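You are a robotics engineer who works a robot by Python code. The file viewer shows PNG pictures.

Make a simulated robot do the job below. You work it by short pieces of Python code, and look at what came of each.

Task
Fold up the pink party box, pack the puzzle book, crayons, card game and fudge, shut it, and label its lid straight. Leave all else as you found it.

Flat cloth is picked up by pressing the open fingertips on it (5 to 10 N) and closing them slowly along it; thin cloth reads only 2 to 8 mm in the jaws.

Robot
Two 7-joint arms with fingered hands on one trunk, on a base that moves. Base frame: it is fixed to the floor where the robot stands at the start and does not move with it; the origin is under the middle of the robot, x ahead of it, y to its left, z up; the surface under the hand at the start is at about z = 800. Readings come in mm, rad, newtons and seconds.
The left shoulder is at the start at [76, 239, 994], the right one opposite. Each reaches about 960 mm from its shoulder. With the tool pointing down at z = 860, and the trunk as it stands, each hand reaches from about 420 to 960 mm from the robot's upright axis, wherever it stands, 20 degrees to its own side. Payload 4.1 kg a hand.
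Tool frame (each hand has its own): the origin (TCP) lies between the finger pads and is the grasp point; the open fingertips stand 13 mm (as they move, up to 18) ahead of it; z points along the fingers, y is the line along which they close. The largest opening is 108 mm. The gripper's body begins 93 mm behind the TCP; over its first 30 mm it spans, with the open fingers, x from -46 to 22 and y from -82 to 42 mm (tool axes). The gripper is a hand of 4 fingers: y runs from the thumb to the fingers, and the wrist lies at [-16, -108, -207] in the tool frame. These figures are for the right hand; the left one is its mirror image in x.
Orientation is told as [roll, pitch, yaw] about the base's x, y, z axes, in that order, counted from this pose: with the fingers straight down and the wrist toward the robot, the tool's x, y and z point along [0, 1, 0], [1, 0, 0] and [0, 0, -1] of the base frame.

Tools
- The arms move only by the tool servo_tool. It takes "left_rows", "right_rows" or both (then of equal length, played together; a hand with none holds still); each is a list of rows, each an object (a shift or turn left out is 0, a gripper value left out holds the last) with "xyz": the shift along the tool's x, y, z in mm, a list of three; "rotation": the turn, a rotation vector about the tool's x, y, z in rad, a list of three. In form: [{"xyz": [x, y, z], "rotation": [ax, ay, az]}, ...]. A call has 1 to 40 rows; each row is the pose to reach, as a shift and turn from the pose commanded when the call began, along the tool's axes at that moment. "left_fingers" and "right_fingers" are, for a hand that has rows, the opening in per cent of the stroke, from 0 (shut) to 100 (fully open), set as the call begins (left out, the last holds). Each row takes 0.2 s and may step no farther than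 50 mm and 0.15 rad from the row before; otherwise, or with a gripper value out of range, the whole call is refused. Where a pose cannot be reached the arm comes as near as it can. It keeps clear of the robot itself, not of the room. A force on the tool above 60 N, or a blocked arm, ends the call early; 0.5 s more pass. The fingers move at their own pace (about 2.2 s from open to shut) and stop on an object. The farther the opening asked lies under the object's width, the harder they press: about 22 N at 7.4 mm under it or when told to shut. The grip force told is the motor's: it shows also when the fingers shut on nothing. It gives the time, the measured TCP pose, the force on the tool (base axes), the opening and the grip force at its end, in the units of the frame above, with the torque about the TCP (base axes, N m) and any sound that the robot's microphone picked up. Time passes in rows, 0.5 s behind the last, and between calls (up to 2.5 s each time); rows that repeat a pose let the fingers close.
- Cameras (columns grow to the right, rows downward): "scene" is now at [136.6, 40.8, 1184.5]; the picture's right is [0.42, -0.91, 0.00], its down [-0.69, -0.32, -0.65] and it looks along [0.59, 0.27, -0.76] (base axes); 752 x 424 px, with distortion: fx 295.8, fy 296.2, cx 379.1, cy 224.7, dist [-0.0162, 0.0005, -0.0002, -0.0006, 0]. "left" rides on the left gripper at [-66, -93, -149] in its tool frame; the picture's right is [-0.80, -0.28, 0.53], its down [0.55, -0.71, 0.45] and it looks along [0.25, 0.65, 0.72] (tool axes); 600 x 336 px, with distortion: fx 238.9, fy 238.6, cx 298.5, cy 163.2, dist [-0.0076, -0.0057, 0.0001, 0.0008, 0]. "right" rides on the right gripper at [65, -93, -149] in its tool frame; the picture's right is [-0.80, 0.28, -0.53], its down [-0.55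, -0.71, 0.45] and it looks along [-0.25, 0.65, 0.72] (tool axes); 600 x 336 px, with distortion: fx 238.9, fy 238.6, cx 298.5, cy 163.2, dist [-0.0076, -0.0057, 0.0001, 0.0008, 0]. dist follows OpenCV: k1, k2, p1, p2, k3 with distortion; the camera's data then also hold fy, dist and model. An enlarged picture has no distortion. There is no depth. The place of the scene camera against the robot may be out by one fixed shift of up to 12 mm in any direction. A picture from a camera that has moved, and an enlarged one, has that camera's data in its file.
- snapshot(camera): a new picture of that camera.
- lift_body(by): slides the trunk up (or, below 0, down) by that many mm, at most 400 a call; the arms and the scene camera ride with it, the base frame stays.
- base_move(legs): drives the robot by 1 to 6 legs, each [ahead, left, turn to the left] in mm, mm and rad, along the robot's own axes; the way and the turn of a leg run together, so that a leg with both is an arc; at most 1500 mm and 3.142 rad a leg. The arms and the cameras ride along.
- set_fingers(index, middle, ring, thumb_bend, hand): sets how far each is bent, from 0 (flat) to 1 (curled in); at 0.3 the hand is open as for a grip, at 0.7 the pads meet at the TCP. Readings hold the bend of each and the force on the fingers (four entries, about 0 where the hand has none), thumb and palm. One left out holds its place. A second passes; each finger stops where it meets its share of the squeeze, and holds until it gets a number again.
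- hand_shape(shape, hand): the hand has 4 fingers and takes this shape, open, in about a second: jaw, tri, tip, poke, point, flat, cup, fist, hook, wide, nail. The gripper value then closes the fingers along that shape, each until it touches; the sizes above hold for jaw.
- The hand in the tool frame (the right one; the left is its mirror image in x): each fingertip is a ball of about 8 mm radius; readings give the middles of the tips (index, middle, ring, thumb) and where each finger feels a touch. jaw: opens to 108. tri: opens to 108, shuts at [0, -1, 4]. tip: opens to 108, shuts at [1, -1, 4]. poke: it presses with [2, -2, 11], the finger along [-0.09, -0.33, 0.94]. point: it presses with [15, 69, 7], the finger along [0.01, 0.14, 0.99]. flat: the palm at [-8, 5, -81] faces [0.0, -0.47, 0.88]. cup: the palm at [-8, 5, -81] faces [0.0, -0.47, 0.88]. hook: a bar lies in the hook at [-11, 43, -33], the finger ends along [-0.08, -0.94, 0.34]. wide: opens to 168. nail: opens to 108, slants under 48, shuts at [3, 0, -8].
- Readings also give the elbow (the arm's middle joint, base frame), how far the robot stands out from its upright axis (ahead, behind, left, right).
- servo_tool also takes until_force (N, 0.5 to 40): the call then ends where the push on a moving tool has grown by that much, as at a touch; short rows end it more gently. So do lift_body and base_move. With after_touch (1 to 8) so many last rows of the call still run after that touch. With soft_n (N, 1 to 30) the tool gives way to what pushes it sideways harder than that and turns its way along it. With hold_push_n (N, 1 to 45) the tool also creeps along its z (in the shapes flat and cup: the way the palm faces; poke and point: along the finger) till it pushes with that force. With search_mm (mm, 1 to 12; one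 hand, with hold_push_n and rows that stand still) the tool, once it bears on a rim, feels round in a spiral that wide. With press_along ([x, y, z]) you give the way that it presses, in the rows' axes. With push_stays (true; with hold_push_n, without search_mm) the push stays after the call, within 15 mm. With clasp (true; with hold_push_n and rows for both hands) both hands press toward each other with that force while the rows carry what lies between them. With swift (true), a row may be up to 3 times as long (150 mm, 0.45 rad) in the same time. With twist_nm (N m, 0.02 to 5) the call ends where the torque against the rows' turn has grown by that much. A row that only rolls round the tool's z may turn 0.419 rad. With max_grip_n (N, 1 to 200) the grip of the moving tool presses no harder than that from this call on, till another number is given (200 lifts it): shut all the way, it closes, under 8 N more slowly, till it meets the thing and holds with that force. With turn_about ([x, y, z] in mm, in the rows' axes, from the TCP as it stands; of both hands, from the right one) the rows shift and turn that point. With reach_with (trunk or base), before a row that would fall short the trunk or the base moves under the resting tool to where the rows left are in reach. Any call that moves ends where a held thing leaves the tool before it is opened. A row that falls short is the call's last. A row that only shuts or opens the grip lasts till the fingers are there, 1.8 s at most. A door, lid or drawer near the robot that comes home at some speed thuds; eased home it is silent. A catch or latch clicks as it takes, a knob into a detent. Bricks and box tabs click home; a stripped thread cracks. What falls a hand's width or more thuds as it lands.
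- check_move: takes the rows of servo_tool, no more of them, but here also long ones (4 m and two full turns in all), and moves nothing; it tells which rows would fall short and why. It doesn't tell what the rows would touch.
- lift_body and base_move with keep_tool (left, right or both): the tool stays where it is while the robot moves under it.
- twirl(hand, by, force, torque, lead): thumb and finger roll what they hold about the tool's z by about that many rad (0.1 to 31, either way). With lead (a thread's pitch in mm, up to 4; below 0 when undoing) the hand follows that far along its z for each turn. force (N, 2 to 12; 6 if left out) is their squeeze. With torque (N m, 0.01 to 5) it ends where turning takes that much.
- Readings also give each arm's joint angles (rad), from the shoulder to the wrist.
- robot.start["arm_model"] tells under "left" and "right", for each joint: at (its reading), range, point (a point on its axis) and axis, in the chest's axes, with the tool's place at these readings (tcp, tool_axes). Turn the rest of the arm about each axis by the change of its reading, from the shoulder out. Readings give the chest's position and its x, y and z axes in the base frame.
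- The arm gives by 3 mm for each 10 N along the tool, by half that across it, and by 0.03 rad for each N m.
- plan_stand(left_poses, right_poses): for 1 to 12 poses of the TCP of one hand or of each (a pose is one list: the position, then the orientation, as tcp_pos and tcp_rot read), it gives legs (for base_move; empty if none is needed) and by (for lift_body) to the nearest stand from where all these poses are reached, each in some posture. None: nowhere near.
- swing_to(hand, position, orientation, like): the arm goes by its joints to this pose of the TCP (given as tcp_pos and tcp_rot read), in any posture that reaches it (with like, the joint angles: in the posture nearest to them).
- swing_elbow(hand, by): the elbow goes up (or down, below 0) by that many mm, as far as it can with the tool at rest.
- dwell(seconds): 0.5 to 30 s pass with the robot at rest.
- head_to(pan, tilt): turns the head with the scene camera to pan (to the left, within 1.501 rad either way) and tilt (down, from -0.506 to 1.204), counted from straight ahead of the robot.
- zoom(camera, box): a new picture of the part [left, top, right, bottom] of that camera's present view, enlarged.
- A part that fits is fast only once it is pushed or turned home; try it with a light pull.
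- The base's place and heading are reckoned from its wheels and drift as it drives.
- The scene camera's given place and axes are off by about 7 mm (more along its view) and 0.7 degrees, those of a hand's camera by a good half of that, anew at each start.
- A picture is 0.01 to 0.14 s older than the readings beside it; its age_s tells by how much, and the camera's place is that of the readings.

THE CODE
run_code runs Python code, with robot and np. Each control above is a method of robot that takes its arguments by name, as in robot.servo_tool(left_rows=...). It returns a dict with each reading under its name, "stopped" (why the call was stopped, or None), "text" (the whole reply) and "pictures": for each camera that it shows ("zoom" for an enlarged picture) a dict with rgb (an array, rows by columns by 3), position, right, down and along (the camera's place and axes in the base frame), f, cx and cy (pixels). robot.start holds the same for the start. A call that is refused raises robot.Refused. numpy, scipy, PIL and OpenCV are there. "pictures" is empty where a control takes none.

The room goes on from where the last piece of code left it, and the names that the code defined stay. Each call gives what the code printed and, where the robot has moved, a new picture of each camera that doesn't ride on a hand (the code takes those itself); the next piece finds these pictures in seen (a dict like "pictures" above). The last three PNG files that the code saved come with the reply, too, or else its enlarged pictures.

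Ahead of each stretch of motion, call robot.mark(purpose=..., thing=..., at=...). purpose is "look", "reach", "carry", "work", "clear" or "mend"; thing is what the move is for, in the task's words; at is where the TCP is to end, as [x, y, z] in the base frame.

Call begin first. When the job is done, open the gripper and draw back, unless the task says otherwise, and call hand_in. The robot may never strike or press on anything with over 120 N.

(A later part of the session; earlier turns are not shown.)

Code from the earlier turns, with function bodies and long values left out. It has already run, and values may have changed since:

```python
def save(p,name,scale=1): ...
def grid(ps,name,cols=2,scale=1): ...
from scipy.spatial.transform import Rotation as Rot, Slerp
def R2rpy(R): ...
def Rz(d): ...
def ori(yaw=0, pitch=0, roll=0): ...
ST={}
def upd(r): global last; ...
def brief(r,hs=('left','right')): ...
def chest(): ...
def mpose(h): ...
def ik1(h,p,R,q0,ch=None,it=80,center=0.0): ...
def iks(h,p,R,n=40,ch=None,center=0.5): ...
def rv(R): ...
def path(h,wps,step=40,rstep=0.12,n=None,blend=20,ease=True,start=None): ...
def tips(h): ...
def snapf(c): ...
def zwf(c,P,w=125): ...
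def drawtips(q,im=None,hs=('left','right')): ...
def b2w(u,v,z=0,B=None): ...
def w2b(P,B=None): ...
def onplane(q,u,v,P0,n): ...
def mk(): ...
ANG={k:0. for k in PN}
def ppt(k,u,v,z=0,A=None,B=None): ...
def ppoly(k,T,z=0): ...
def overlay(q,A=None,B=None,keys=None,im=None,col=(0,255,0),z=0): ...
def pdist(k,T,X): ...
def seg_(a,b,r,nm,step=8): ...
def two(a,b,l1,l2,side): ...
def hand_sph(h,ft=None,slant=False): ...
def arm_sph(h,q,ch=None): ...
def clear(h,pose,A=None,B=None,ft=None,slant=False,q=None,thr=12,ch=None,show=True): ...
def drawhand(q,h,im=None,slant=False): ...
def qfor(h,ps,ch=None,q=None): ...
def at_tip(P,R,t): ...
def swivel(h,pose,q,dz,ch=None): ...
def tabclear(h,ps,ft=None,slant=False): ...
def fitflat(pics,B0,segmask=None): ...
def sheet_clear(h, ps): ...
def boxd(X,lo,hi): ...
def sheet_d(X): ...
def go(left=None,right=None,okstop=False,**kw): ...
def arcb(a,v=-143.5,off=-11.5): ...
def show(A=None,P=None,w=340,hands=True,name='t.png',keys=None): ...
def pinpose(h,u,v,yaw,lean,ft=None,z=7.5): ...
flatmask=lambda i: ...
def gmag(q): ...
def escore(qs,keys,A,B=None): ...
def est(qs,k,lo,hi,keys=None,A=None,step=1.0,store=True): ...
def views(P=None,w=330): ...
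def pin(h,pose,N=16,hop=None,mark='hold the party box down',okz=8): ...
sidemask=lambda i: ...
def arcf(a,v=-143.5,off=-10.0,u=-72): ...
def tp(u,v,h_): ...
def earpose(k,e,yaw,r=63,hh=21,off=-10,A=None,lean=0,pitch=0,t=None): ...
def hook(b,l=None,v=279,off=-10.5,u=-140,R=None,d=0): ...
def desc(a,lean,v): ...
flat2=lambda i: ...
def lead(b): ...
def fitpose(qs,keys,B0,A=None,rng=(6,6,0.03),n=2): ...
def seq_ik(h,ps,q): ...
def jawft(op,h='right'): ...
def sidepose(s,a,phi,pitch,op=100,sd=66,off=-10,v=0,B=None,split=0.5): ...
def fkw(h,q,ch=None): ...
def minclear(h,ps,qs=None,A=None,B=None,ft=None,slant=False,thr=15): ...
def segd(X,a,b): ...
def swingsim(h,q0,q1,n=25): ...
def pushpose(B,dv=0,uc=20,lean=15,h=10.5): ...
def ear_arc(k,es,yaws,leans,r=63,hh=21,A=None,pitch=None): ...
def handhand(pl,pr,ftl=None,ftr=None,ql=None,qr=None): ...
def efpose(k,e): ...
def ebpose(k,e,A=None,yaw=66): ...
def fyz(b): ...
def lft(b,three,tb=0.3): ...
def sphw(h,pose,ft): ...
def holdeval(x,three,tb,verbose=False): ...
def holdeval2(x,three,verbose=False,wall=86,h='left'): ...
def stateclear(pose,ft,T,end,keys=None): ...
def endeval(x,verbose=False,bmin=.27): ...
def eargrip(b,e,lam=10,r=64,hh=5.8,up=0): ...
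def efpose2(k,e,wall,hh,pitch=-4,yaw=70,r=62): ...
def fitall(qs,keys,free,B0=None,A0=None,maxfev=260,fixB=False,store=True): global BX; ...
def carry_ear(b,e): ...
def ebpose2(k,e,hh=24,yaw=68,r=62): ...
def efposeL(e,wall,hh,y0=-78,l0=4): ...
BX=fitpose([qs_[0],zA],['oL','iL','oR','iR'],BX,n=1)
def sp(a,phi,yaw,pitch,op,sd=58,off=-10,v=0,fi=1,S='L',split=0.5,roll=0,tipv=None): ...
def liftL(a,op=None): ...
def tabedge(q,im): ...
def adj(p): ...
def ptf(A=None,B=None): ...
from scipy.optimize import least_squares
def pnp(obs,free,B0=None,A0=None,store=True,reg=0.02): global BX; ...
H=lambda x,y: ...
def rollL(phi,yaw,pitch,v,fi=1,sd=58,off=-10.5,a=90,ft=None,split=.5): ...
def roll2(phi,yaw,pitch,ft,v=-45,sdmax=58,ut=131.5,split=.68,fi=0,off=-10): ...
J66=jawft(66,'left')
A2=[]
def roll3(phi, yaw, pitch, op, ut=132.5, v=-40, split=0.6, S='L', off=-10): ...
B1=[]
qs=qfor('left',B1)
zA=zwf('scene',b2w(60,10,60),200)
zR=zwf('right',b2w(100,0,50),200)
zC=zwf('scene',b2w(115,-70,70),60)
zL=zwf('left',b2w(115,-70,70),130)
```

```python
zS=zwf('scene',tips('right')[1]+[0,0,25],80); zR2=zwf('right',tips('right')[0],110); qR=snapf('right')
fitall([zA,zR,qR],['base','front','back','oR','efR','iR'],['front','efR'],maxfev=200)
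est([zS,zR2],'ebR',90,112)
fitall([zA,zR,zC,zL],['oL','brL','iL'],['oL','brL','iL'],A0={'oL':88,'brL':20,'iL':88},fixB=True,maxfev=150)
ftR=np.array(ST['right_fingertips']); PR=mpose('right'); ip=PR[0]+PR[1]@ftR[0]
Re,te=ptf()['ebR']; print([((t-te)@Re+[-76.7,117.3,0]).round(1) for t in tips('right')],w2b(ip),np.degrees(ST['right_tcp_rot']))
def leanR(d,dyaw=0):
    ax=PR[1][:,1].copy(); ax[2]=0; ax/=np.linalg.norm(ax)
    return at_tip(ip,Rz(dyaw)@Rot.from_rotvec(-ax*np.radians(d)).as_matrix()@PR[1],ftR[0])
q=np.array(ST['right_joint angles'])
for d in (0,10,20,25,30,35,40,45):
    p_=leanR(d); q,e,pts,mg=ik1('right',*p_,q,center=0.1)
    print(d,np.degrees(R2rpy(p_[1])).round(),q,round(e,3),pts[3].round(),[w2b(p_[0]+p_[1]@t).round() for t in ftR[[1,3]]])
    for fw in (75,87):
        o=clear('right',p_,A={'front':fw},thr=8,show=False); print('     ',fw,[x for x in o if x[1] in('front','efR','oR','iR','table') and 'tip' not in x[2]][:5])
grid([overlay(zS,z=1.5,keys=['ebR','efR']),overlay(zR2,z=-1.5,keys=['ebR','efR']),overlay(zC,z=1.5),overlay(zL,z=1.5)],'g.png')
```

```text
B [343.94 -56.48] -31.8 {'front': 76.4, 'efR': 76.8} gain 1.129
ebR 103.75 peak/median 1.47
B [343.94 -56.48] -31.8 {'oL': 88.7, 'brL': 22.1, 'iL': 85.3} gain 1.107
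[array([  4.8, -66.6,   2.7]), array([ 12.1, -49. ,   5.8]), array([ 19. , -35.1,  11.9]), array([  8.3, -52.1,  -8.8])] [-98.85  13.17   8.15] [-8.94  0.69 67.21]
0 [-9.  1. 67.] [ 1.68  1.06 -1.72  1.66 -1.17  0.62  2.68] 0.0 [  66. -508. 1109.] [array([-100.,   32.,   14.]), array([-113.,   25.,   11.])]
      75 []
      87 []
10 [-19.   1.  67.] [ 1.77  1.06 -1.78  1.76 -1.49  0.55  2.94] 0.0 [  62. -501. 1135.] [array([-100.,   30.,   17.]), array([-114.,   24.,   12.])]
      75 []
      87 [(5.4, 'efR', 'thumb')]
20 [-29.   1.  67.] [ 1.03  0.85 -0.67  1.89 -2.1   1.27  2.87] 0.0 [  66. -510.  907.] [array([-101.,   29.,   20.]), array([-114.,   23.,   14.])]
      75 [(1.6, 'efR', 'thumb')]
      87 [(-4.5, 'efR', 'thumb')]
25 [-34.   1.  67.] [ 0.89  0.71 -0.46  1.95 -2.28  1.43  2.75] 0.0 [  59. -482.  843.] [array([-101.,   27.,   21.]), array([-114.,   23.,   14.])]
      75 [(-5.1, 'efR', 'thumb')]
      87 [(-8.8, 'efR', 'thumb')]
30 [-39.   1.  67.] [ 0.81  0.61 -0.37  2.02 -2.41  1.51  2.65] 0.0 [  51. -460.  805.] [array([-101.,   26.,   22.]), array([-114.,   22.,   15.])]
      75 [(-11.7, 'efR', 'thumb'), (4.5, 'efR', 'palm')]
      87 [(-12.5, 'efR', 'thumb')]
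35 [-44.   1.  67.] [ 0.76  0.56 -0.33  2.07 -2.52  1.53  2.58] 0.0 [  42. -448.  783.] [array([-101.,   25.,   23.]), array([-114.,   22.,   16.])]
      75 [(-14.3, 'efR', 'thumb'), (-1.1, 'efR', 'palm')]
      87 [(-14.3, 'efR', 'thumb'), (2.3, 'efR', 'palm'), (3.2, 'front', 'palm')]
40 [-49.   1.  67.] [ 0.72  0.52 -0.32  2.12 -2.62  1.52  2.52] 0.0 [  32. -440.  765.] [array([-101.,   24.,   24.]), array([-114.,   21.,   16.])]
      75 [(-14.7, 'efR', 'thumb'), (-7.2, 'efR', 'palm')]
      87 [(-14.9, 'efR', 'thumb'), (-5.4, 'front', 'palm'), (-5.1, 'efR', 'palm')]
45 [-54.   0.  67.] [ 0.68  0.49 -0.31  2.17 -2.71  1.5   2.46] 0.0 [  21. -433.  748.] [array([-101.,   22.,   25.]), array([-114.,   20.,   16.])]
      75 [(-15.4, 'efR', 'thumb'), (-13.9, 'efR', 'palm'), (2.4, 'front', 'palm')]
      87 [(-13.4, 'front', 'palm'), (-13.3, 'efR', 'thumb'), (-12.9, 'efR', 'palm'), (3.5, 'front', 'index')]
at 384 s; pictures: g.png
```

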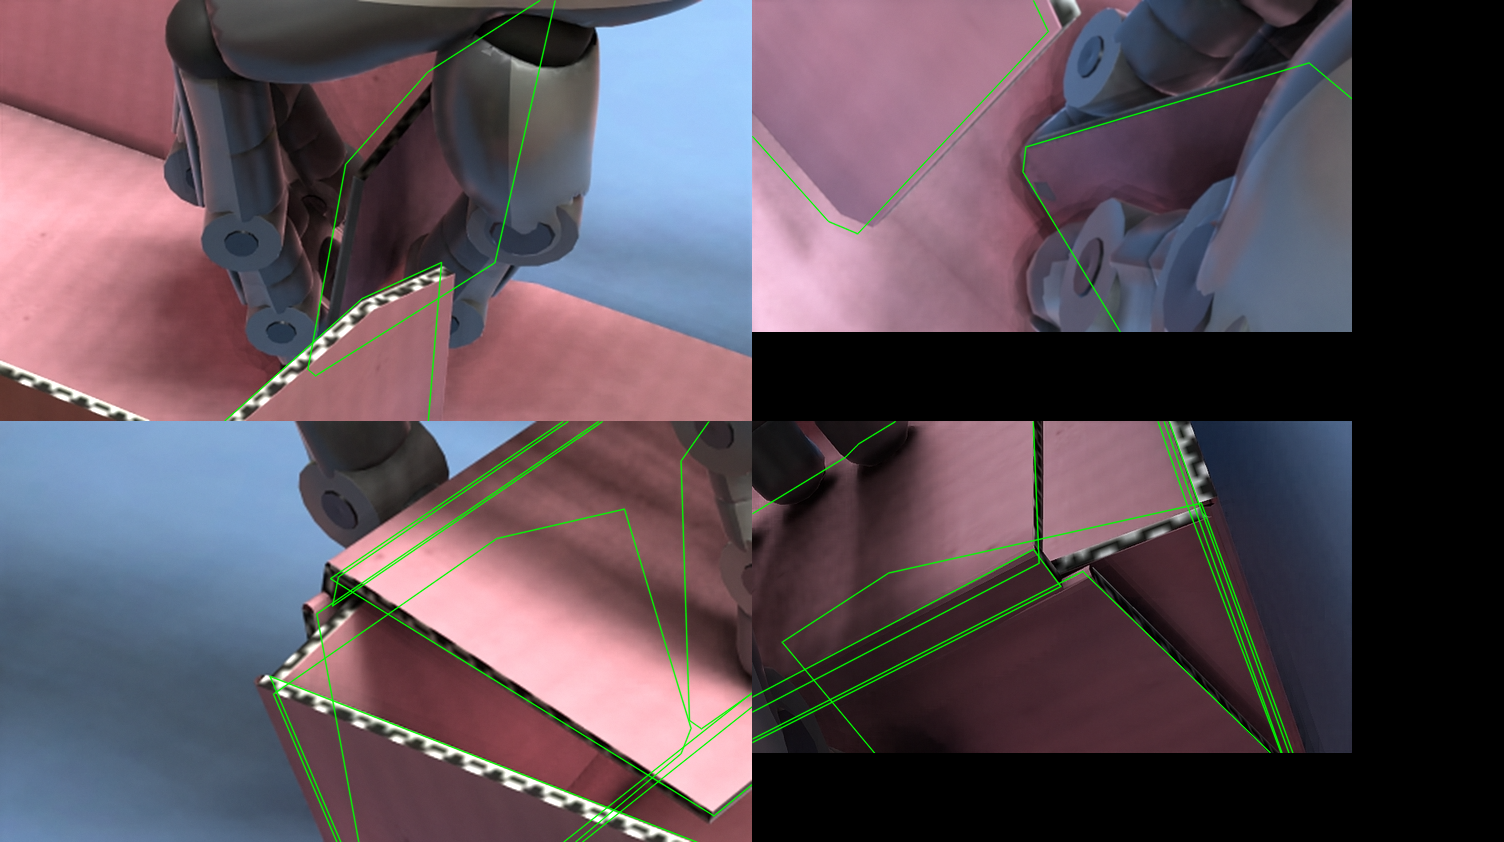

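```python
ANG['efL']=91; ANG['front']=75.6
def wideft(op):
    y=8+ (96-8)*op/100; yt=-9-(91-9)*op/100; z=np.interp(y,[8,62,80,96],[4,4,-4,-16]); zt=np.interp(-yt,[9,61,78,91],[3,2,-6,-16])
    return np.array([[9,y,z],[-10,y,z],[-28,y,z-4],[-8,yt,zt]])
def x1pose(th,fw,B,ub=-98,hb=60,r=42,e=80,dz=6.0,roll=0):
    Pb=ppt('ebR',-(117.3+r),76.7+np.interp(r,[0,47.2,72.3],[75.2,71.9,59.3]),0,A={'back':th,'ebR':e},B=B)+[0,0,dz]
    Pt=ppt('front',ub,-(76.7+hb),-9.5,A={'front':fw},B=B); d=Pb-Pt
    ops=np.linspace(30,100,141); L=[np.linalg.norm((wideft(o)[0]+wideft(o)[1])/2-wideft(o)[3]) for o in ops]; op=float(np.interp(np.linalg.norm(d),L,ops)); ft=wideft(op)
    m=(ft[0]+ft[1])/2; t=m-ft[3]
    f=lambda y:ori(y[0],y[1],roll)@t-d; s=least_squares(f,[np.degrees(B[2])-15,-8]); R=ori(*s.x,roll)
    return at_tip(Pb,R,m),op,ft,s.x
ipR=tips('right')[0]
def rotB(B,deg,c): 
    p=Rz(deg)@(np.r_[B[:2],0]-np.r_[c[:2],0]); return np.array([p[0]+c[0],p[1]+c[1],B[2]+np.radians(deg)])
for deg in (0,29,36):
    B=rotB(BX,deg,ipR); print('B',B[:2],np.degrees(B[2]))
    for th,fw in((74,75),(87.5,87.5)):
        p_,op,ft,yp=x1pose(th,fw,B,ub=-85); print(th,p_[0].round(),round(op),yp.round(),clear('right',p_,A={'back':th,'front':fw,'ebR':80,'lid':2},B=B,ft=ft,thr=12,show=False)[:6])
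    for o in iks('right',*p_,n=30)[:6]: print('    ',o[0],o[1].round(),round(o[2],2))
```

```text
B [343.94 -56.48] -31.79874633673342
74 [ 273. -131.  865.] 88 [-48. -11.] [(-0.5, 'front', 'thumb_tip'), (0.0, 'ebR', 'middle_tip'), (1.0, 'ebR', 'index_tip'), (5.0, 'front', 'thumb'), (10.9, 'ebR', 'middle')]
87.5 [ 270. -128.  872.] 69 [-52.  -9.] [(-0.5, 'front', 'thumb_tip'), (0.3, 'ebR', 'index_tip'), (0.4, 'ebR', 'middle_tip'), (8.4, 'front', 'thumb')]
     [ 2.14  0.58 -1.93  1.66 -1.59  1.57 -0.88] [  88. -299. 1230.] 0.4
     [ 2.14  0.61 -1.92  2.07  1.54 -1.59  2.65] [  85. -313. 1232.] 0.33
     [ 2.54  0.28 -2.54  1.67 -1.1   1.   -1.01] [  -0. -169. 1306.] 0.0
B [294.72 -48.06] -2.798746336733416
74 [ 268. -147.  865.] 88 [-19. -11.] [(-0.5, 'front', 'thumb_tip'), (0.0, 'ebR', 'middle_tip'), (1.0, 'ebR', 'index_tip'), (5.0, 'front', 'thumb'), (10.9, 'ebR', 'middle')]
87.5 [ 265. -147.  872.] 69 [-23.  -9.] [(-0.5, 'front', 'thumb_tip'), (0.3, 'ebR', 'index_tip'), (0.4, 'ebR', 'middle_tip'), (8.4, 'front', 'thumb')]
     [ 2.04  0.82 -1.76  1.94 -1.91  1.43 -1.18] [  78. -396. 1212.] 0.54
     [ 1.88  0.88 -1.73  2.31  1.07 -1.6   2.26] [  90. -431. 1164.] 0.17
B [282.67 -49.81] 4.201253663266581
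74 [ 269. -152.  865.] 88 [-12. -11.] [(-0.5, 'front', 'thumb_tip'), (0.0, 'ebR', 'middle_tip'), (1.0, 'ebR', 'index_tip'), (5.0, 'front', 'thumb'), (10.9, 'ebR', 'middle')]
87.5 [ 265. -152.  872.] 69 [-16.  -9.] [(-0.5, 'front', 'thumb_tip'), (0.3, 'ebR', 'index_tip'), (0.4, 'ebR', 'middle_tip'), (8.4, 'front', 'thumb')]
     [ 1.94  0.9  -1.64  1.99 -1.99  1.43 -1.31] [  79. -432. 1185.] 0.49
     [ 1.78  0.94 -1.65  2.35  0.97 -1.58  2.12] [  87. -460. 1137.] 0.14
at 384 s; pictures: none, as the robot has not moved
```

```python
pX,opX,ftX,ypX=x1pose(74,75.5,BX,ub=-75); print(pX[0],opX,ypX)
PREX=(pX[0]+[-14,0,48],pX[1])
qX=ik1('right',*PREX,[2.14,0.58,-1.93,1.66,-1.59,1.57,-0.88],center=0.1); print(qX[0],qX[1],qX[2][3],qX[3])
pR,RR=mpose('right'); up=-RR[:,2]
A74={'back':74,'ebR':80}
for end in ([-45,5,130],[-70,0,140],[-90,-10,130]):
    outR=path('right',[(pR+up*95,RR),(pR+end,ori(60,0,-4))],step=28,blend=15)
    qs=qfor('right',outR); s=swingsim('right',qs[-1][0],qX[0]); print(end,qs[-1][0],round(s[0]),round(s[1]))
    minclear('right',outR[2:],A=A74,ft=jawft(35),thr=10); minclear('right',s[2],s[3],A=A74,ft=jawft(40),thr=45)
    print('   hands',min(handhand(mpose('left'),p_,ftr=jawft(40),ql=ST['left_joint angles'],qr=q_) for p_,q_ in zip(s[2],s[3])))
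```

```text
[ 275.68 -126.69  864.2 ] 88.90053342213548 [-51.85 -10.79]
[ 2.22  0.6  -1.92  1.67 -1.55  1.61 -0.92] 1.048094256943136e-11 [  69.55 -299.08 1255.29] 0.37042568254841046
[-45, 5, 130] [ 1.84  1.17 -1.58  1.73 -1.12  0.85  2.94] 38 3
   right [(-5.7, 'ebR', 'thumb_tip', 0)]
   right [(9.8, 'efR', 'ring', 17), (10.5, 'efR', 'ring_tip', 17), (14.9, 'efR', 'index', 10), (15.6, 'efR', 'index_tip', 10), (25.7, 'efR', 'middle_tip', 21), (26.4, 'efR', 'middle', 14), (27.1, 'ebR', 'index_tip', 12), (27.6, 'ebR', 'index', 15), (27.9, 'efR', 'thumb_tip', 24), (34.7, 'front', 'thumb_tip', 24)]
   hands (92.9, 'index', 'thumb_tip')
[-70, 0, 140] [ 1.88  1.22 -1.6   1.81 -1.12  0.85  2.97] 36 2
   right [(-5.7, 'ebR', 'thumb_tip', 0)]
   right [(9.0, 'efR', 'ring', 17), (9.7, 'efR', 'ring_tip', 17), (15.3, 'efR', 'index', 10), (16.0, 'efR', 'index_tip', 10), (24.9, 'efR', 'middle', 14), (25.1, 'efR', 'middle_tip', 20), (27.9, 'efR', 'thumb_tip', 24), (28.6, 'ebR', 'index_tip', 13), (30.7, 'ebR', 'index', 16), (34.7, 'front', 'thumb_tip', 24)]
   hands (98.8, 'index', 'thumb_tip')
[-90, -10, 130] [ 1.95  1.26 -1.71  1.89 -1.1   0.78  2.97] 39 2
   right [(-4.0, 'ebR', 'thumb_tip', 0)]
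   right [(4.5, 'efR', 'ring', 15), (5.2, 'efR', 'ring_tip', 15), (14.4, 'efR', 'index_tip', 9), (14.7, 'efR', 'index', 9), (17.4, 'efR', 'middle_tip', 10), (18.2, 'efR', 'middle', 12), (23.3, 'ebR', 'index_tip', 14), (27.9, 'efR', 'thumb_tip', 24), (28.1, 'ebR', 'index', 16), (33.8, 'ebR', 'middle_tip', 19)]
   hands (105.3, 'index', 'thumb_tip')
at 384 s; pictures: none, as the robot has not moved
```

```python
outR=path('right',[(pR+up*100,RR),(pR+[-50,0,152],ori(68,0,-3))],step=26,blend=15)
outR=[(pR+up*6,RR),(pR+up*13,RR),(pR+up*22,RR)]+[p_ for p_ in outR if (p_[0]-pR)@up>32]
robot.mark(purpose='clear',thing='let go of the right back ear',at=list(map(float,outR[-1][0])))
r=go(right=outR,rf=48,minc=-3); print(ST['left_contact_force'],ST['left_finger forces'],ST['right_joint angles'])
zA=zwf('scene',b2w(0,10,50),260); qR=snapf('right')
fitall([zA,qR],['base','oL','iL','front','back','oR','iR','efR','ebR','lid'],['front','back','lid','ebR','efR'],A0={'back':75,'ebR':81},maxfev=500)
save(overlay(zA,z=1.5),'t.png',2); save(overlay(qR,z=1.5),'g.png',1.5)
```

```text
t=386.0 stopped=None
 right: p=[ 259.  -153.9  961.6] rpy=[-3.3  1.2 68.9] F=[0.7, -0.4, -0.2] M=[0.0, 0.02, 0.01] w=51.2 g=0.1 ff=[0.1, 0.0, 0.0, 0.0, 0.0, 0.1]
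  >left_touch: [[-10.0, 35.7, 10.7], [15.2, 39.7, 13.4], -, [2.4, -27.8, 4.5]]
[-0.5, -0.3, 6.9] [3.2, 3.4, 0.0, 0.0, 2.7, 0.0] [1.792, 1.175, -1.504, 1.7, -1.016, 0.951, 2.721]
B [343.5 -56.4] -32.07 {'front': 76.7, 'back': 77.9, 'lid': 1.4, 'ebR': 80.8, 'efR': 76.7} gain 1.049
at 386 s; pictures: scene, t.png, g.png
```

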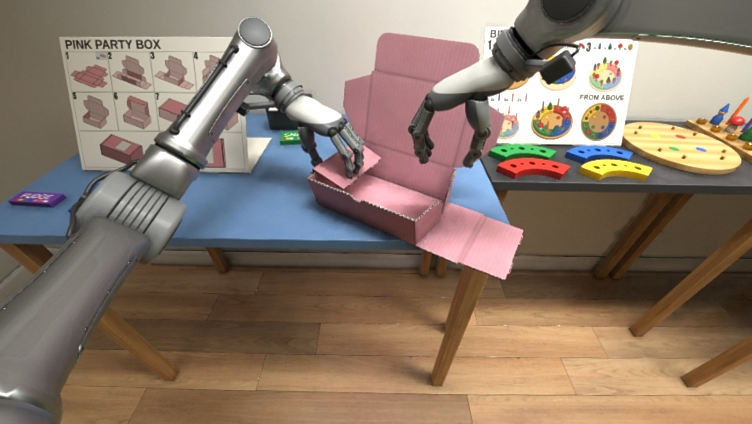

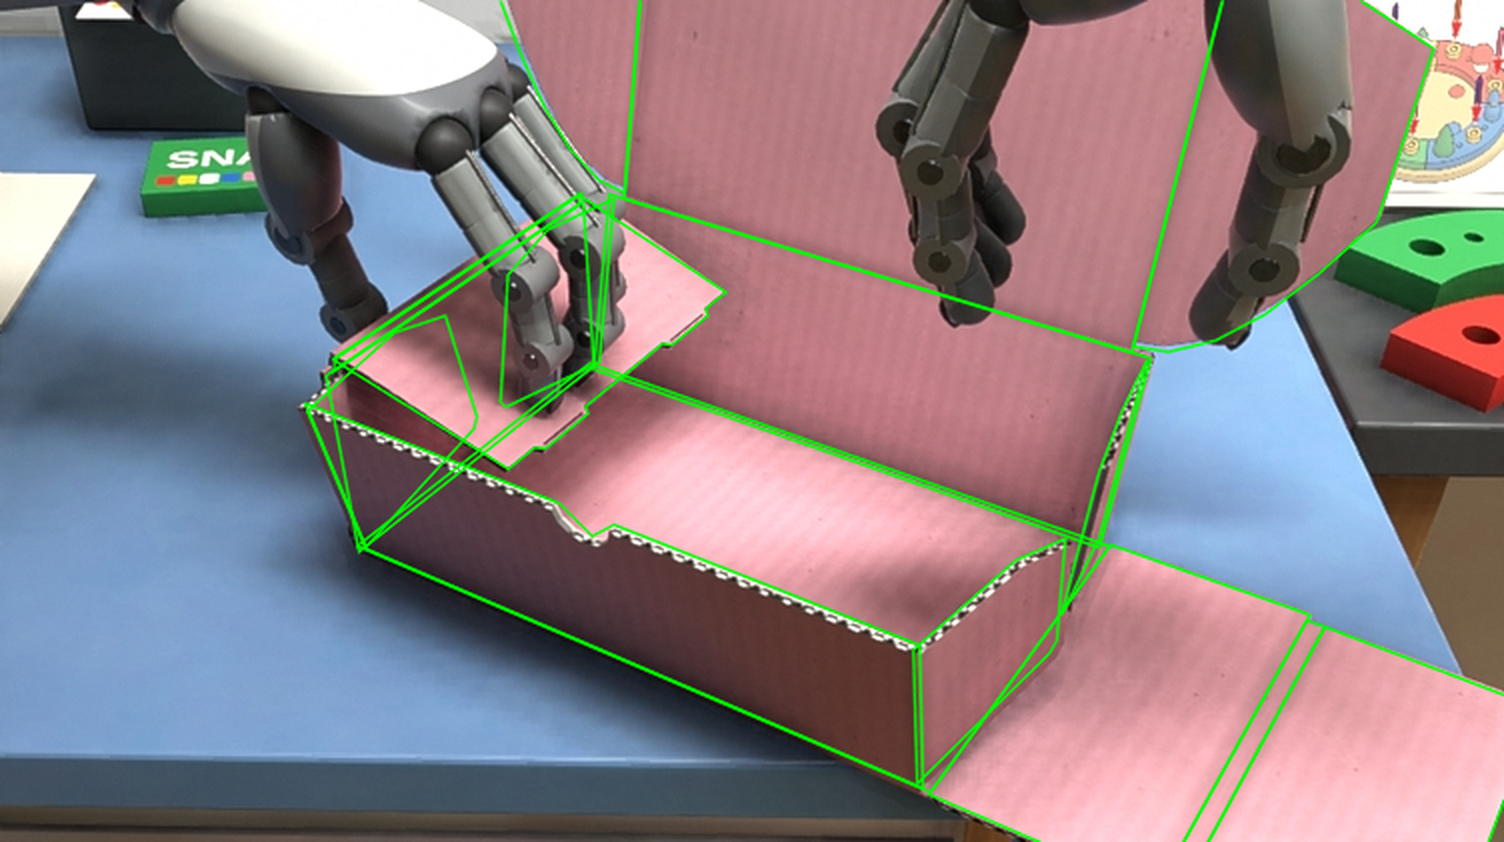

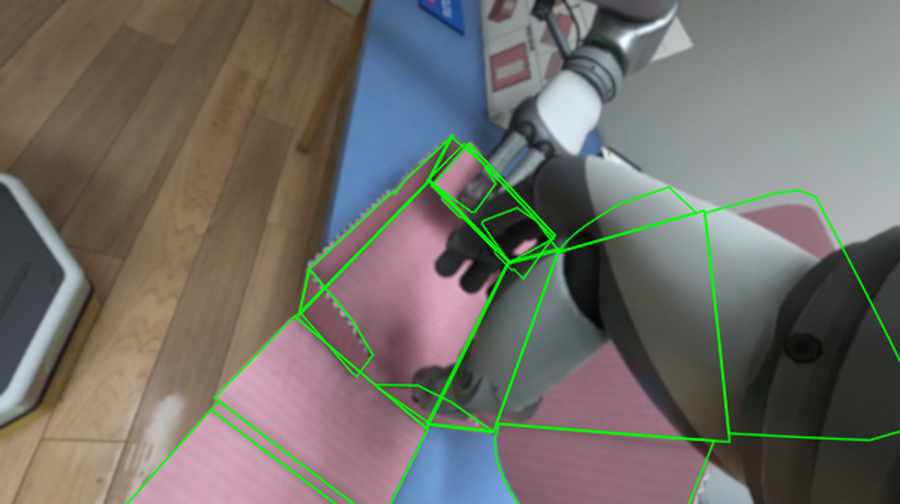

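```python
pX,opX,ftX,ypX=x1pose(78,76.5,BX,ub=-75); print(pX[0],opX,ypX)
PREX=(pX[0]+[-10,0,62],pX[1]); qX=ik1('right',*PREX,qX[0],center=0.1)
s=swingsim('right',np.array(ST['right_joint angles']),qX[0]); print(round(s[0]),round(s[1])); o=minclear('right',s[2],s[3],ft=jawft(48),thr=45)
assert o[0][0]>15
robot.mark(purpose='reach',thing='pink party box: front wall and back ear, to hold both walls upright',at=list(map(float,pX[0])))
r=upd(robot.swing_to(hand='right',position=[float(v) for v in PREX[0]],orientation=[float(v) for v in R2rpy(PREX[1])],like=[float(v) for v in qX[0]])); brief(r)
r=upd(robot.hand_shape(shape='wide',hand='right')); print(ST['right_fingertips'],ST['right_width'])
r=go(right=[(PREX[0]+[4,0,-12],PREX[1]),(PREX[0]+[7,0,-24],PREX[1]),(PREX[0]+[9,0,-34],PREX[1]),(PREX[0]+[10,0,-40],PREX[1])],rf=87); print(ST['right_fingertips'],ST['right_width'],ST['right_joint angles'],ST['right_elbow'],chest()[0],ST['left_contact_force'])
zA=zwf('scene',b2w(0,10,50),260); qR=snapf('right')
save(drawtips(zA,overlay(zA,z=1.5),['right']),'t.png',2); save(overlay(qR,z=1.5),'g.png',1.5)
```

```text
[ 272.77 -124.81  866.07] 85.06504110117973 [-52.93 -10.55]
31 5
   right [(15.3, 'efR', 'ring', 16), (16.0, 'efR', 'ring_tip', 16), (20.0, 'efR', 'index', 10), (20.7, 'efR', 'index_tip', 10), (30.3, 'efR', 'middle', 14), (31.0, 'efR', 'middle_tip', 14), (35.8, 'ebR', 'index_tip', 13), (37.1, 'ebR', 'index', 15), (41.1, 'efR', 'thumb_tip', 24), (41.6, 'ebR', 'middle_tip', 20)]
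t=390.8 stopped=None
 left: p=[366.   44.8 865.9] rpy=[   0.9  -13.7 -114.4] F=[-0.7, -1.5, 5.9] M=[-0.13, 0.0, -0.02] w=58.4 g=5.1 ff=[2.4, 2.2, 0.8, 0.1, 1.9, 0.0]
 right: p=[ 263.2 -125.1  928.7] rpy=[ -0.3 -10.5 -52.9] F=[-0.6, -0.2, -0.7] M=[0.01, -0.02, -0.04] w=51.3 g=0.0 ff=[0.0, 0.1, 0.1, 0.0, 0.1, 0.0]
  >left_touch: [[-8.8, 33.8, 8.8], [15.1, 39.7, 12.7], [31.2, 35.3, 8.9], [2.1, -28.5, 4.2]]
[[8.6, 89.9, -17.2], [-9.9, 88.7, -15.3], [-27.3, 88.3, -18.5], [-10.5, -86.6, -11.1]] 155.8
t=393.1 stopped=None
 right: p=[ 272.9 -124.2  887.4] rpy=[  0.4 -10.4 -52.9] F=[-2.1, 0.0, 2.2] M=[0.11, 0.06, 0.03] w=147.2 g=0.0 ff=[0.1, 0.1, 0.0, 0.0, 2.6, 0.1]
  >left_touch: [[-9.3, 34.3, 8.5], [15.0, 38.4, 13.4], -, [3.2, -28.3, 4.3]]
  >right_touch: [-, -, -, [-6.8, -68.7, 0.5]]
[[9.4, 77.4, -8.2], [-10.2, 80.3, -7.9], [-27.6, 81.0, -11.9], [-8.9, -74.1, -2.9]] 147.2 [2.175, 0.585, -1.918, 1.663, -1.581, 1.599, -0.874] [86.6, -295.2, 1241.5] [-315.3  -48.3  988.9] [1.0, -1.6, 5.0]
at 393 s; pictures: scene, t.png, g.png
```

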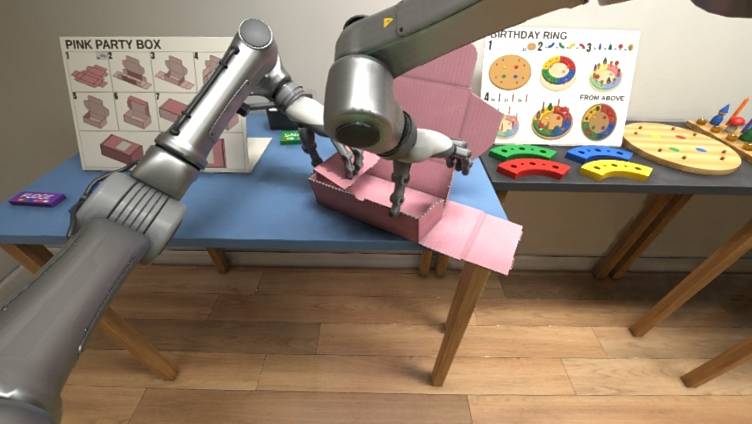

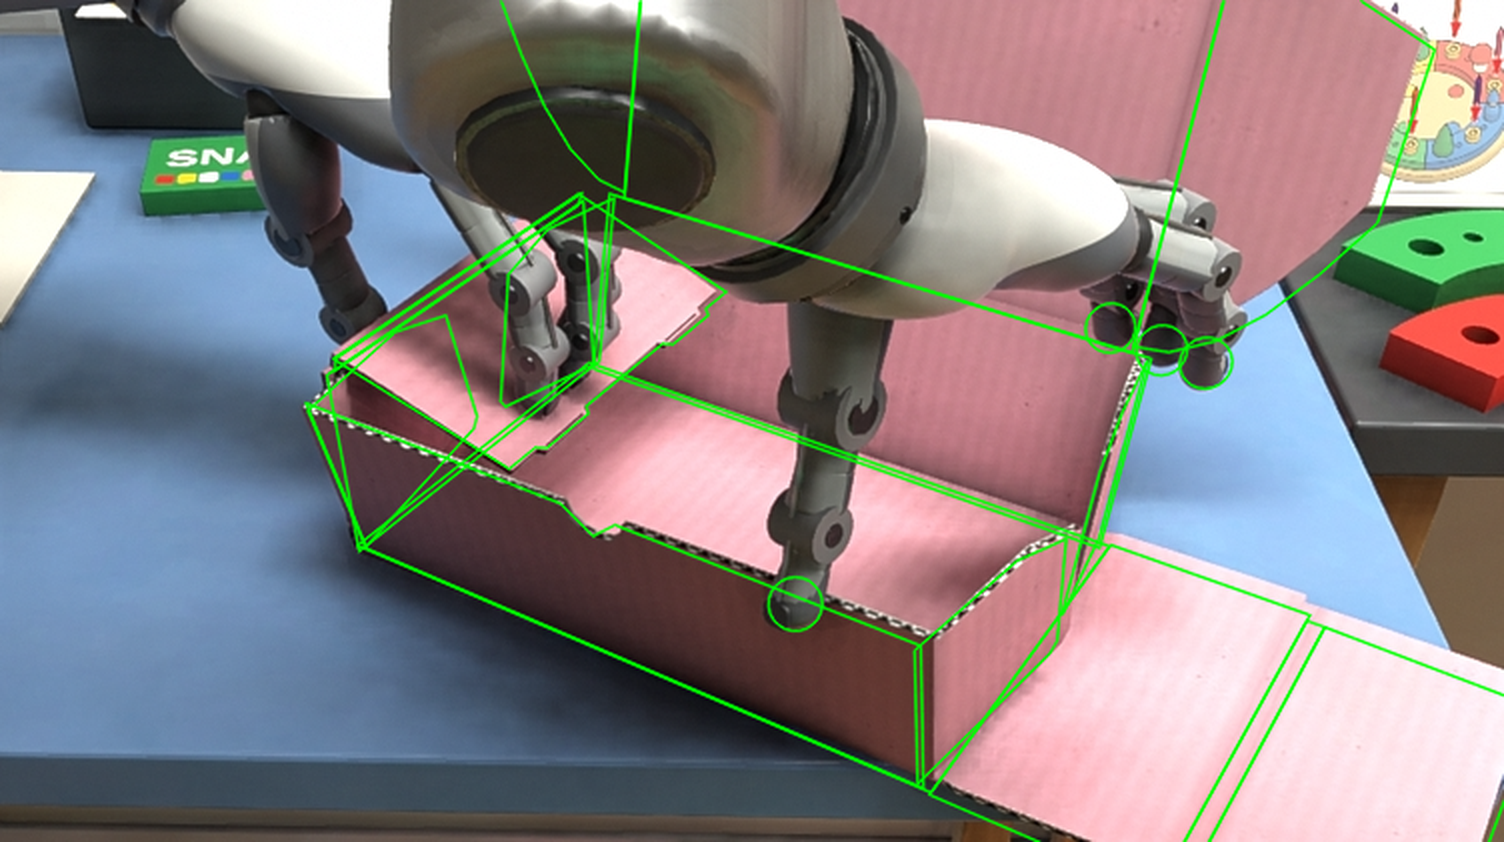

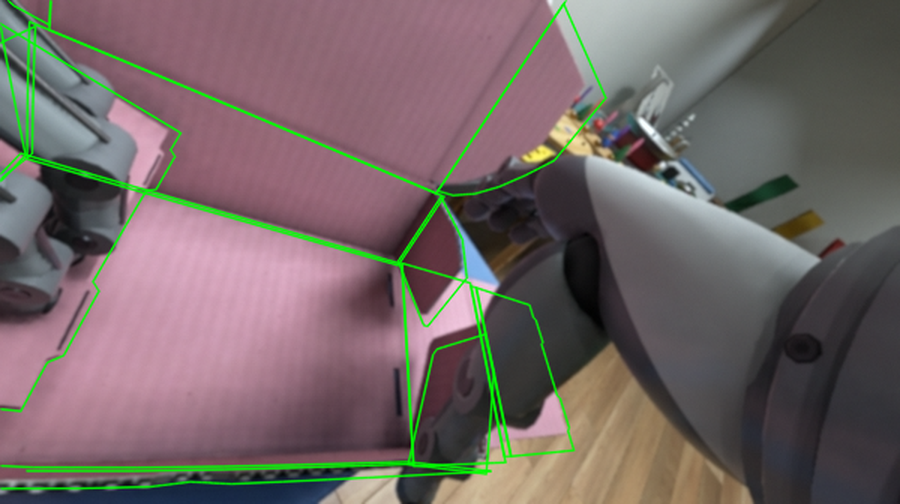

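```python
zR=zwf('right',b2w(-110,20,50),200); zE=zwf('scene',b2w(-120,30,70),80)
fitall([zA,qR,zR,zE],['base','oL','iL','front','back','oR','iR','efR','ebR','lid'],['front','back','lid','ebR','efR'],B0=BX+[3,-2,0.025],maxfev=600)
print([w2b(t).round(1) for t in tips('right')],[w2b(t).round(1) for t in tips('left')])
Re,te=ptf()['ebR']; print([((t-te)@Re+[-76.7,117.3,0]).round(1) for t in tips('right')[:3]])
Rf,tf=ptf()['front']; print(((tips('right')[3]-tf)@Rf+[76.7,0,0]).round(1))
save(drawtips(zA,overlay(zA,z=1.5),['right']),'t.png',1.7); grid([drawtips(zE,overlay(zE,z=1.5),['right']),drawtips(zR,overlay(zR,z=1.5),['right'])],'g.png',scale=1.1)
```

```text
B [347.63 -56.39] -29.84 {'front': 76.4, 'back': 78.5, 'lid': 1.2, 'ebR': 80.5, 'efR': 76.5} gain 1.277
[array([-116.7,   41.2,  106. ]), array([-135.9,   36.2,  106.1]), array([-151.9,   29.4,  110.1]), array([ -75.4, -102.1,   73.3])] [array([ 60.1, -40.2,  66.4]), array([ 58.3, -19.7,  67.5]), array([66.8, -4.3, 70. ]), array([130.6, -34.4,  50.9])]
[array([ 98.3, -55.3,   9.8]), array([ 97.4, -63.3,  -8.3]), array([ 99.9, -73.4, -22.8])]
[-78.7 -75.4  -7. ]
at 393 s; pictures: t.png, g.png
```

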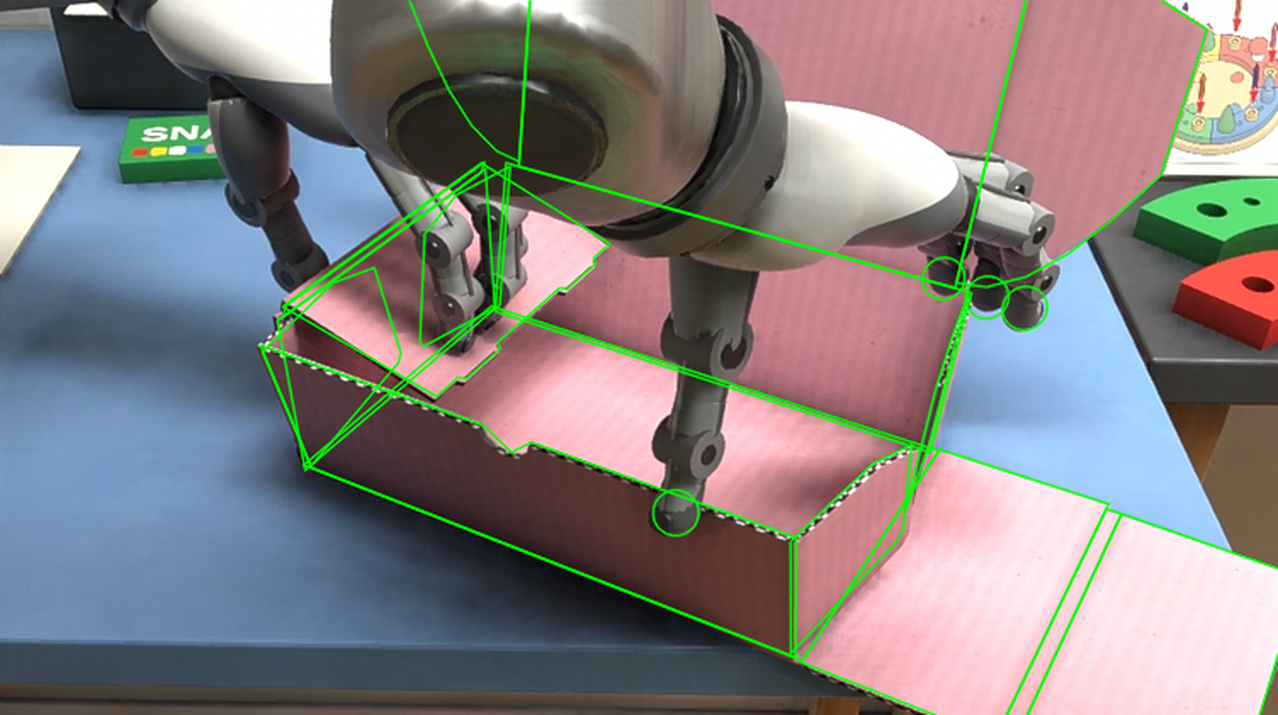

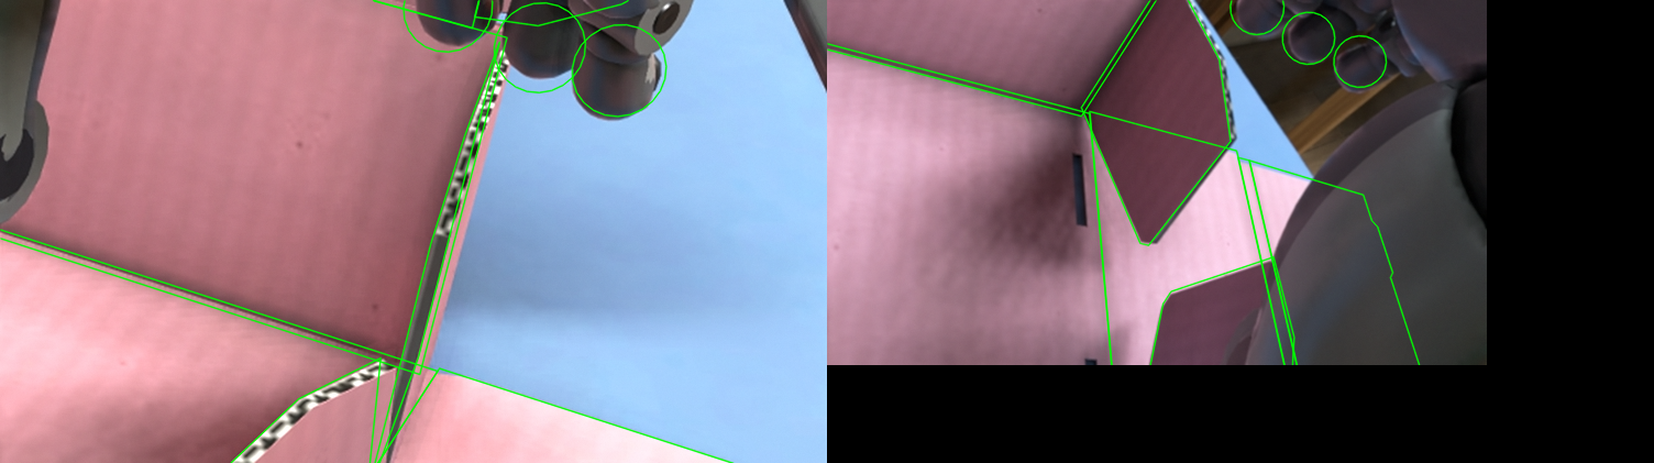

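```python
def x1solve(th,fw,ft,r=42,ub=-88,dz=3.0,toff=-11.5,e=None,y0=None):
    e=ANG['ebR'] if e is None else e
    Re,te=ptf({'back':th,'ebR':e})['ebR']; Rf,tf=ptf({'front':fw})['front']
    def f(y):
        R=ori(*y[3:]); T=y[:3]+ft@R.T; L=(T-te)@Re+[-76.7,117.3,0]; F=(T[3]-tf)@Rf+[76.7,0,0]
        top=lambda l:np.interp(-l[1],[0,47.2,72.3],[75.2,71.9,59.3])
        return [L[1,2]+L[2,2],L[1,0]-top(L[1])-dz,L[2,0]-top(L[2])-dz,F[2]-toff,0.3*(F[1]-ub),0.3*(F[0]+58)]
    p,R=mpose('right'); s=least_squares(f,np.r_[p,-50,-10,0] if y0 is None else y0); y=s.x; R=ori(*y[3:]); T=y[:3]+ft@R.T
    print(y.round(1),'ear',((T[:3]-te)@Re+[-76.7,117.3,0]).round(1).tolist(),'thumb',((T[3]-tf)@Rf+[76.7,0,0]).round(1))
    return (y[:3],R)
f87=np.array(ST['right_fingertips']); f97=f87+np.array([[0,12,-8.5],[0,10,-8],[0,10,-8],[-1.5,-11,-7.5]])
pl_=x1solve(78.5,76.4,f97)
mid=(pl_[0]+[0,0,16],pl_[1]); print(np.degrees(R2rpy(mid[1]))); clear('right',mid,ft=f97,thr=12)
print(((mid[0]+mid[1]@f97[3]-ptf()['front'][1])@ptf()['front'][0]+[76.7,0,0]).round(1))
```

```text
[ 291.1 -124.3  857.9  -37.5   -6.7   13.2] ear [[81.9, -17.9, 27.3], [76.7, -21.0, 8.6], [76.4, -25.5, -8.6]] thumb [-58.  -88.  -11.5]
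[ 13.15  -6.73 -37.52]
    [(-2.3, 'front', 'thumb_tip'), (10.7, 'ebR', 'ring_tip'), (11.2, 'ebR', 'middle_tip')]
[-73.6 -88.   -7.7]
at 393 s; pictures: none, as the robot has not moved
```

```python
def ftw(op): return f87+(f97-f87)*(op-87)/10
def x1solve2(th,fw,r=41,sp_=13.5,dz=3.0,toff=-11.5,ht=56,ftf=ftw,op0=92,show_=True):
    Re,te=ptf({'back':th})['ebR']; Rf,tf=ptf({'front':fw})['front']; top=lambda l:np.interp(-l[1],[0,47.2,72.3],[75.2,71.9,59.3])
    def g(y):
        R=ori(*y[3:6]); T=y[:3]+ftf(y[6])@R.T; return (T-te)@Re+[-76.7,117.3,0],(T[3]-tf)@Rf+[76.7,0,0]
    def f(y):
        L,F=g(y); return [L[1,2]+L[2,2],L[1,2]-L[2,2]-sp_,L[1,0]-top(L[1])-dz,L[2,0]-top(L[2])-dz,F[2]-toff,0.5*(F[0]+ht),0.5*((L[1,1]+L[2,1])/2+r)]
    y=least_squares(f,np.r_[mpose('right')[0],-55,-10,8,op0]).x; L,F=g(y)
    if show_: print(y.round(1),'ear',L[:3].round(1).tolist(),'thumb',F.round(1))
    return (y[:3],ori(*y[3:6])),y[6]
pl_,opl=x1solve2(78.5,76.4); pf_,opf=x1solve2(87.5,87.5,toff=-9)
print(qfor('right',[pl_])[0]); print(handhand(mpose('left'),pl_,ftr=ftw(opl),ql=ST['left_joint angles'],qr=qfor('right',[pl_])[0][0]))
clear('right',pl_,ft=ftw(opl),thr=12)
pe_,_,fte=roll3(180,-116,3,9); print(handhand(pe_,pf_,ftl=fte,ftr=ftw(opf)))
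```

```text
[308.3 -95.3 851.8 -63.   -7.1   9.8 104.2] ear [[82.2, -23.3, 21.0], [75.7, -35.2, 6.8], [74.9, -46.8, -6.7]] thumb [-56.  -13.7 -11.5]
[302.7 -99.7 862.6 -63.7  -6.   14.5  90.7] ear [[81.2, -24.4, 22.4], [75.7, -35.2, 6.8], [74.9, -46.8, -6.7]] thumb [-56.  -25.2  -9. ]
(array([ 2.09,  0.49, -1.92,  1.52, -1.6 ,  1.55, -0.68]), 0.00010483014894717013, array([ 106.17, -271.4 , 1203.74]), 0.42833500420734927)
(42.8, 'palm', 'cam')
    [(-2.4, 'ebR', 'middle_tip'), (-2.4, 'ebR', 'ring_tip'), (1.5, 'front', 'thumb_tip'), (4.1, 'front', 'thumb'), (8.8, 'ebR', 'ring'), (9.2, 'ebR', 'middle')]
(86.0, 'palm', 'cam')
at 393 s; pictures: none, as the robot has not moved
```

```python
def x1solve3(th,fw,ft,r=43,dz=7.3,toff=-11.5,ht=56,e=None,roll=0):
    Re,te=ptf({'back':th,'ebR':ANG['ebR'] if e is None else e})['ebR']; Rf,tf=ptf({'front':fw})['front']
    Pm=Re@np.array([76.7+np.interp(r,[0,47.2,72.3],[75.2,71.9,59.3])+dz,-(117.3+r),0])+te
    def g(y):
        p_=at_tip(Pm,ori(y[0],y[1],roll),ft[1]); return p_,(p_[0]+p_[1]@ft[3]-tf)@Rf+[76.7,0,0]
    y=least_squares(lambda y:[g(y)[1][2]-toff,0.5*(g(y)[1][0]+ht)],[-45,-10],bounds=([-70,-30],[-33,10])).x; p_,F=g(y)
    print(p_[0].round(1),y.round(1),'thumb',F.round(1)); return p_
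for r_ in (43,46,49): pl_=x1solve3(78.5,76.4,f87,r=r_)
for r_ in (43,46): pl_=x1solve3(78.5,76.4,ftw(90),r=r_)
```

```text
[ 270.7 -139.   865.3] [-33. -11.] thumb [ -55.9 -114.8   -9.8]
[ 271.7 -133.9  865.3] [-37.1 -11.2] thumb [ -56.  -104.6  -11.5]
[ 275.2 -126.9  865.1] [-43.5 -11.1] thumb [-56.  -88.6 -11.5]
[ 279.5 -126.7  862.9] [-44.  -10.6] thumb [-56.  -85.1 -11.5]
[ 280.9 -122.6  863.1] [-47.7 -10.7] thumb [-56.  -75.9 -11.5]
at 393 s; pictures: none, as the robot has not moved
```

```python
pl_=x1solve3(78.5,76.4,f87,r=46,toff=-10.3)
p,R=mpose('right'); hov=(pl_[0]+[0,0,4.5],pl_[1]); Rb=Rz(np.degrees(BX[2]))
ps=path('right',[((p+hov[0])/2+Rb@[-2.5,0,3],ori(-47,-10.8,0)),hov],step=7,rstep=.06,blend=3)
minclear('right',ps,ft=f87,thr=6)
r=go(right=ps); ftX=np.array(ST['right_fingertips'])
zE=zwf('scene',tips('right')[1]-[0,0,10],60); zR=zwf('right',tips('right')[1]-[0,0,20],90); zA=zwf('scene',b2w(0,10,50),260); qR=snapf('right')
fitall([zA,qR,zR,zE],['base','oL','iL','front','back','oR','iR','efR','ebR','lid'],['front','back','ebR'],maxfev=300)
Re,te=ptf()['ebR']; print([((t-te)@Re+[-76.7,117.3,0]).round(1) for t in tips('right')[:3]]); Rf,tf=ptf()['front']; print(((tips('right')[3]-tf)@Rf+[76.7,0,0]).round(1))
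grid([drawtips(zE,overlay(zE,z=0,keys=['ebR']),['right']),drawtips(zR,overlay(zR,z=0,keys=['ebR']),['right'])],'g.png',scale=1.15)
```

```text
[ 274.6 -131.1  865.5] [-40.  -11.1] thumb [-56.  -97.  -10.3]
   right [(-1.7, 'front', 'thumb_tip', 0), (1.9, 'ebR', 'middle_tip', 4), (5.7, 'front', 'thumb', 4)]
t=394.8 stopped=None
 right: p=[ 273.8 -129.6  870.5] rpy=[  0.  -11.1 -40. ] F=[-1.8, 2.9, 3.3] M=[0.07, 0.18, -0.09] w=146.6 g=0.0 ff=[0.0, 0.0, 0.0, 0.1, 2.8, 0.1]
  >left_touch: [[-8.8, 32.6, 10.2], [14.9, 39.4, 13.2], [31.5, 33.3, 9.4], [3.4, -28.5, 4.3]]
  >right_touch: [-, -, -, [-5.3, -66.9, -17.3]]
B [346.34 -55.21] -29.76 {'front': 77.3, 'back': 79.2, 'ebR': 79.8} gain 1.041
[array([ 85.9, -40.1,  19.5]), array([ 86.6, -45.8,   0.7]), array([ 88.8, -51.3, -14.8])]
[-67.1 -95.3 -19.4]
at 395 s; pictures: scene, g.png
```

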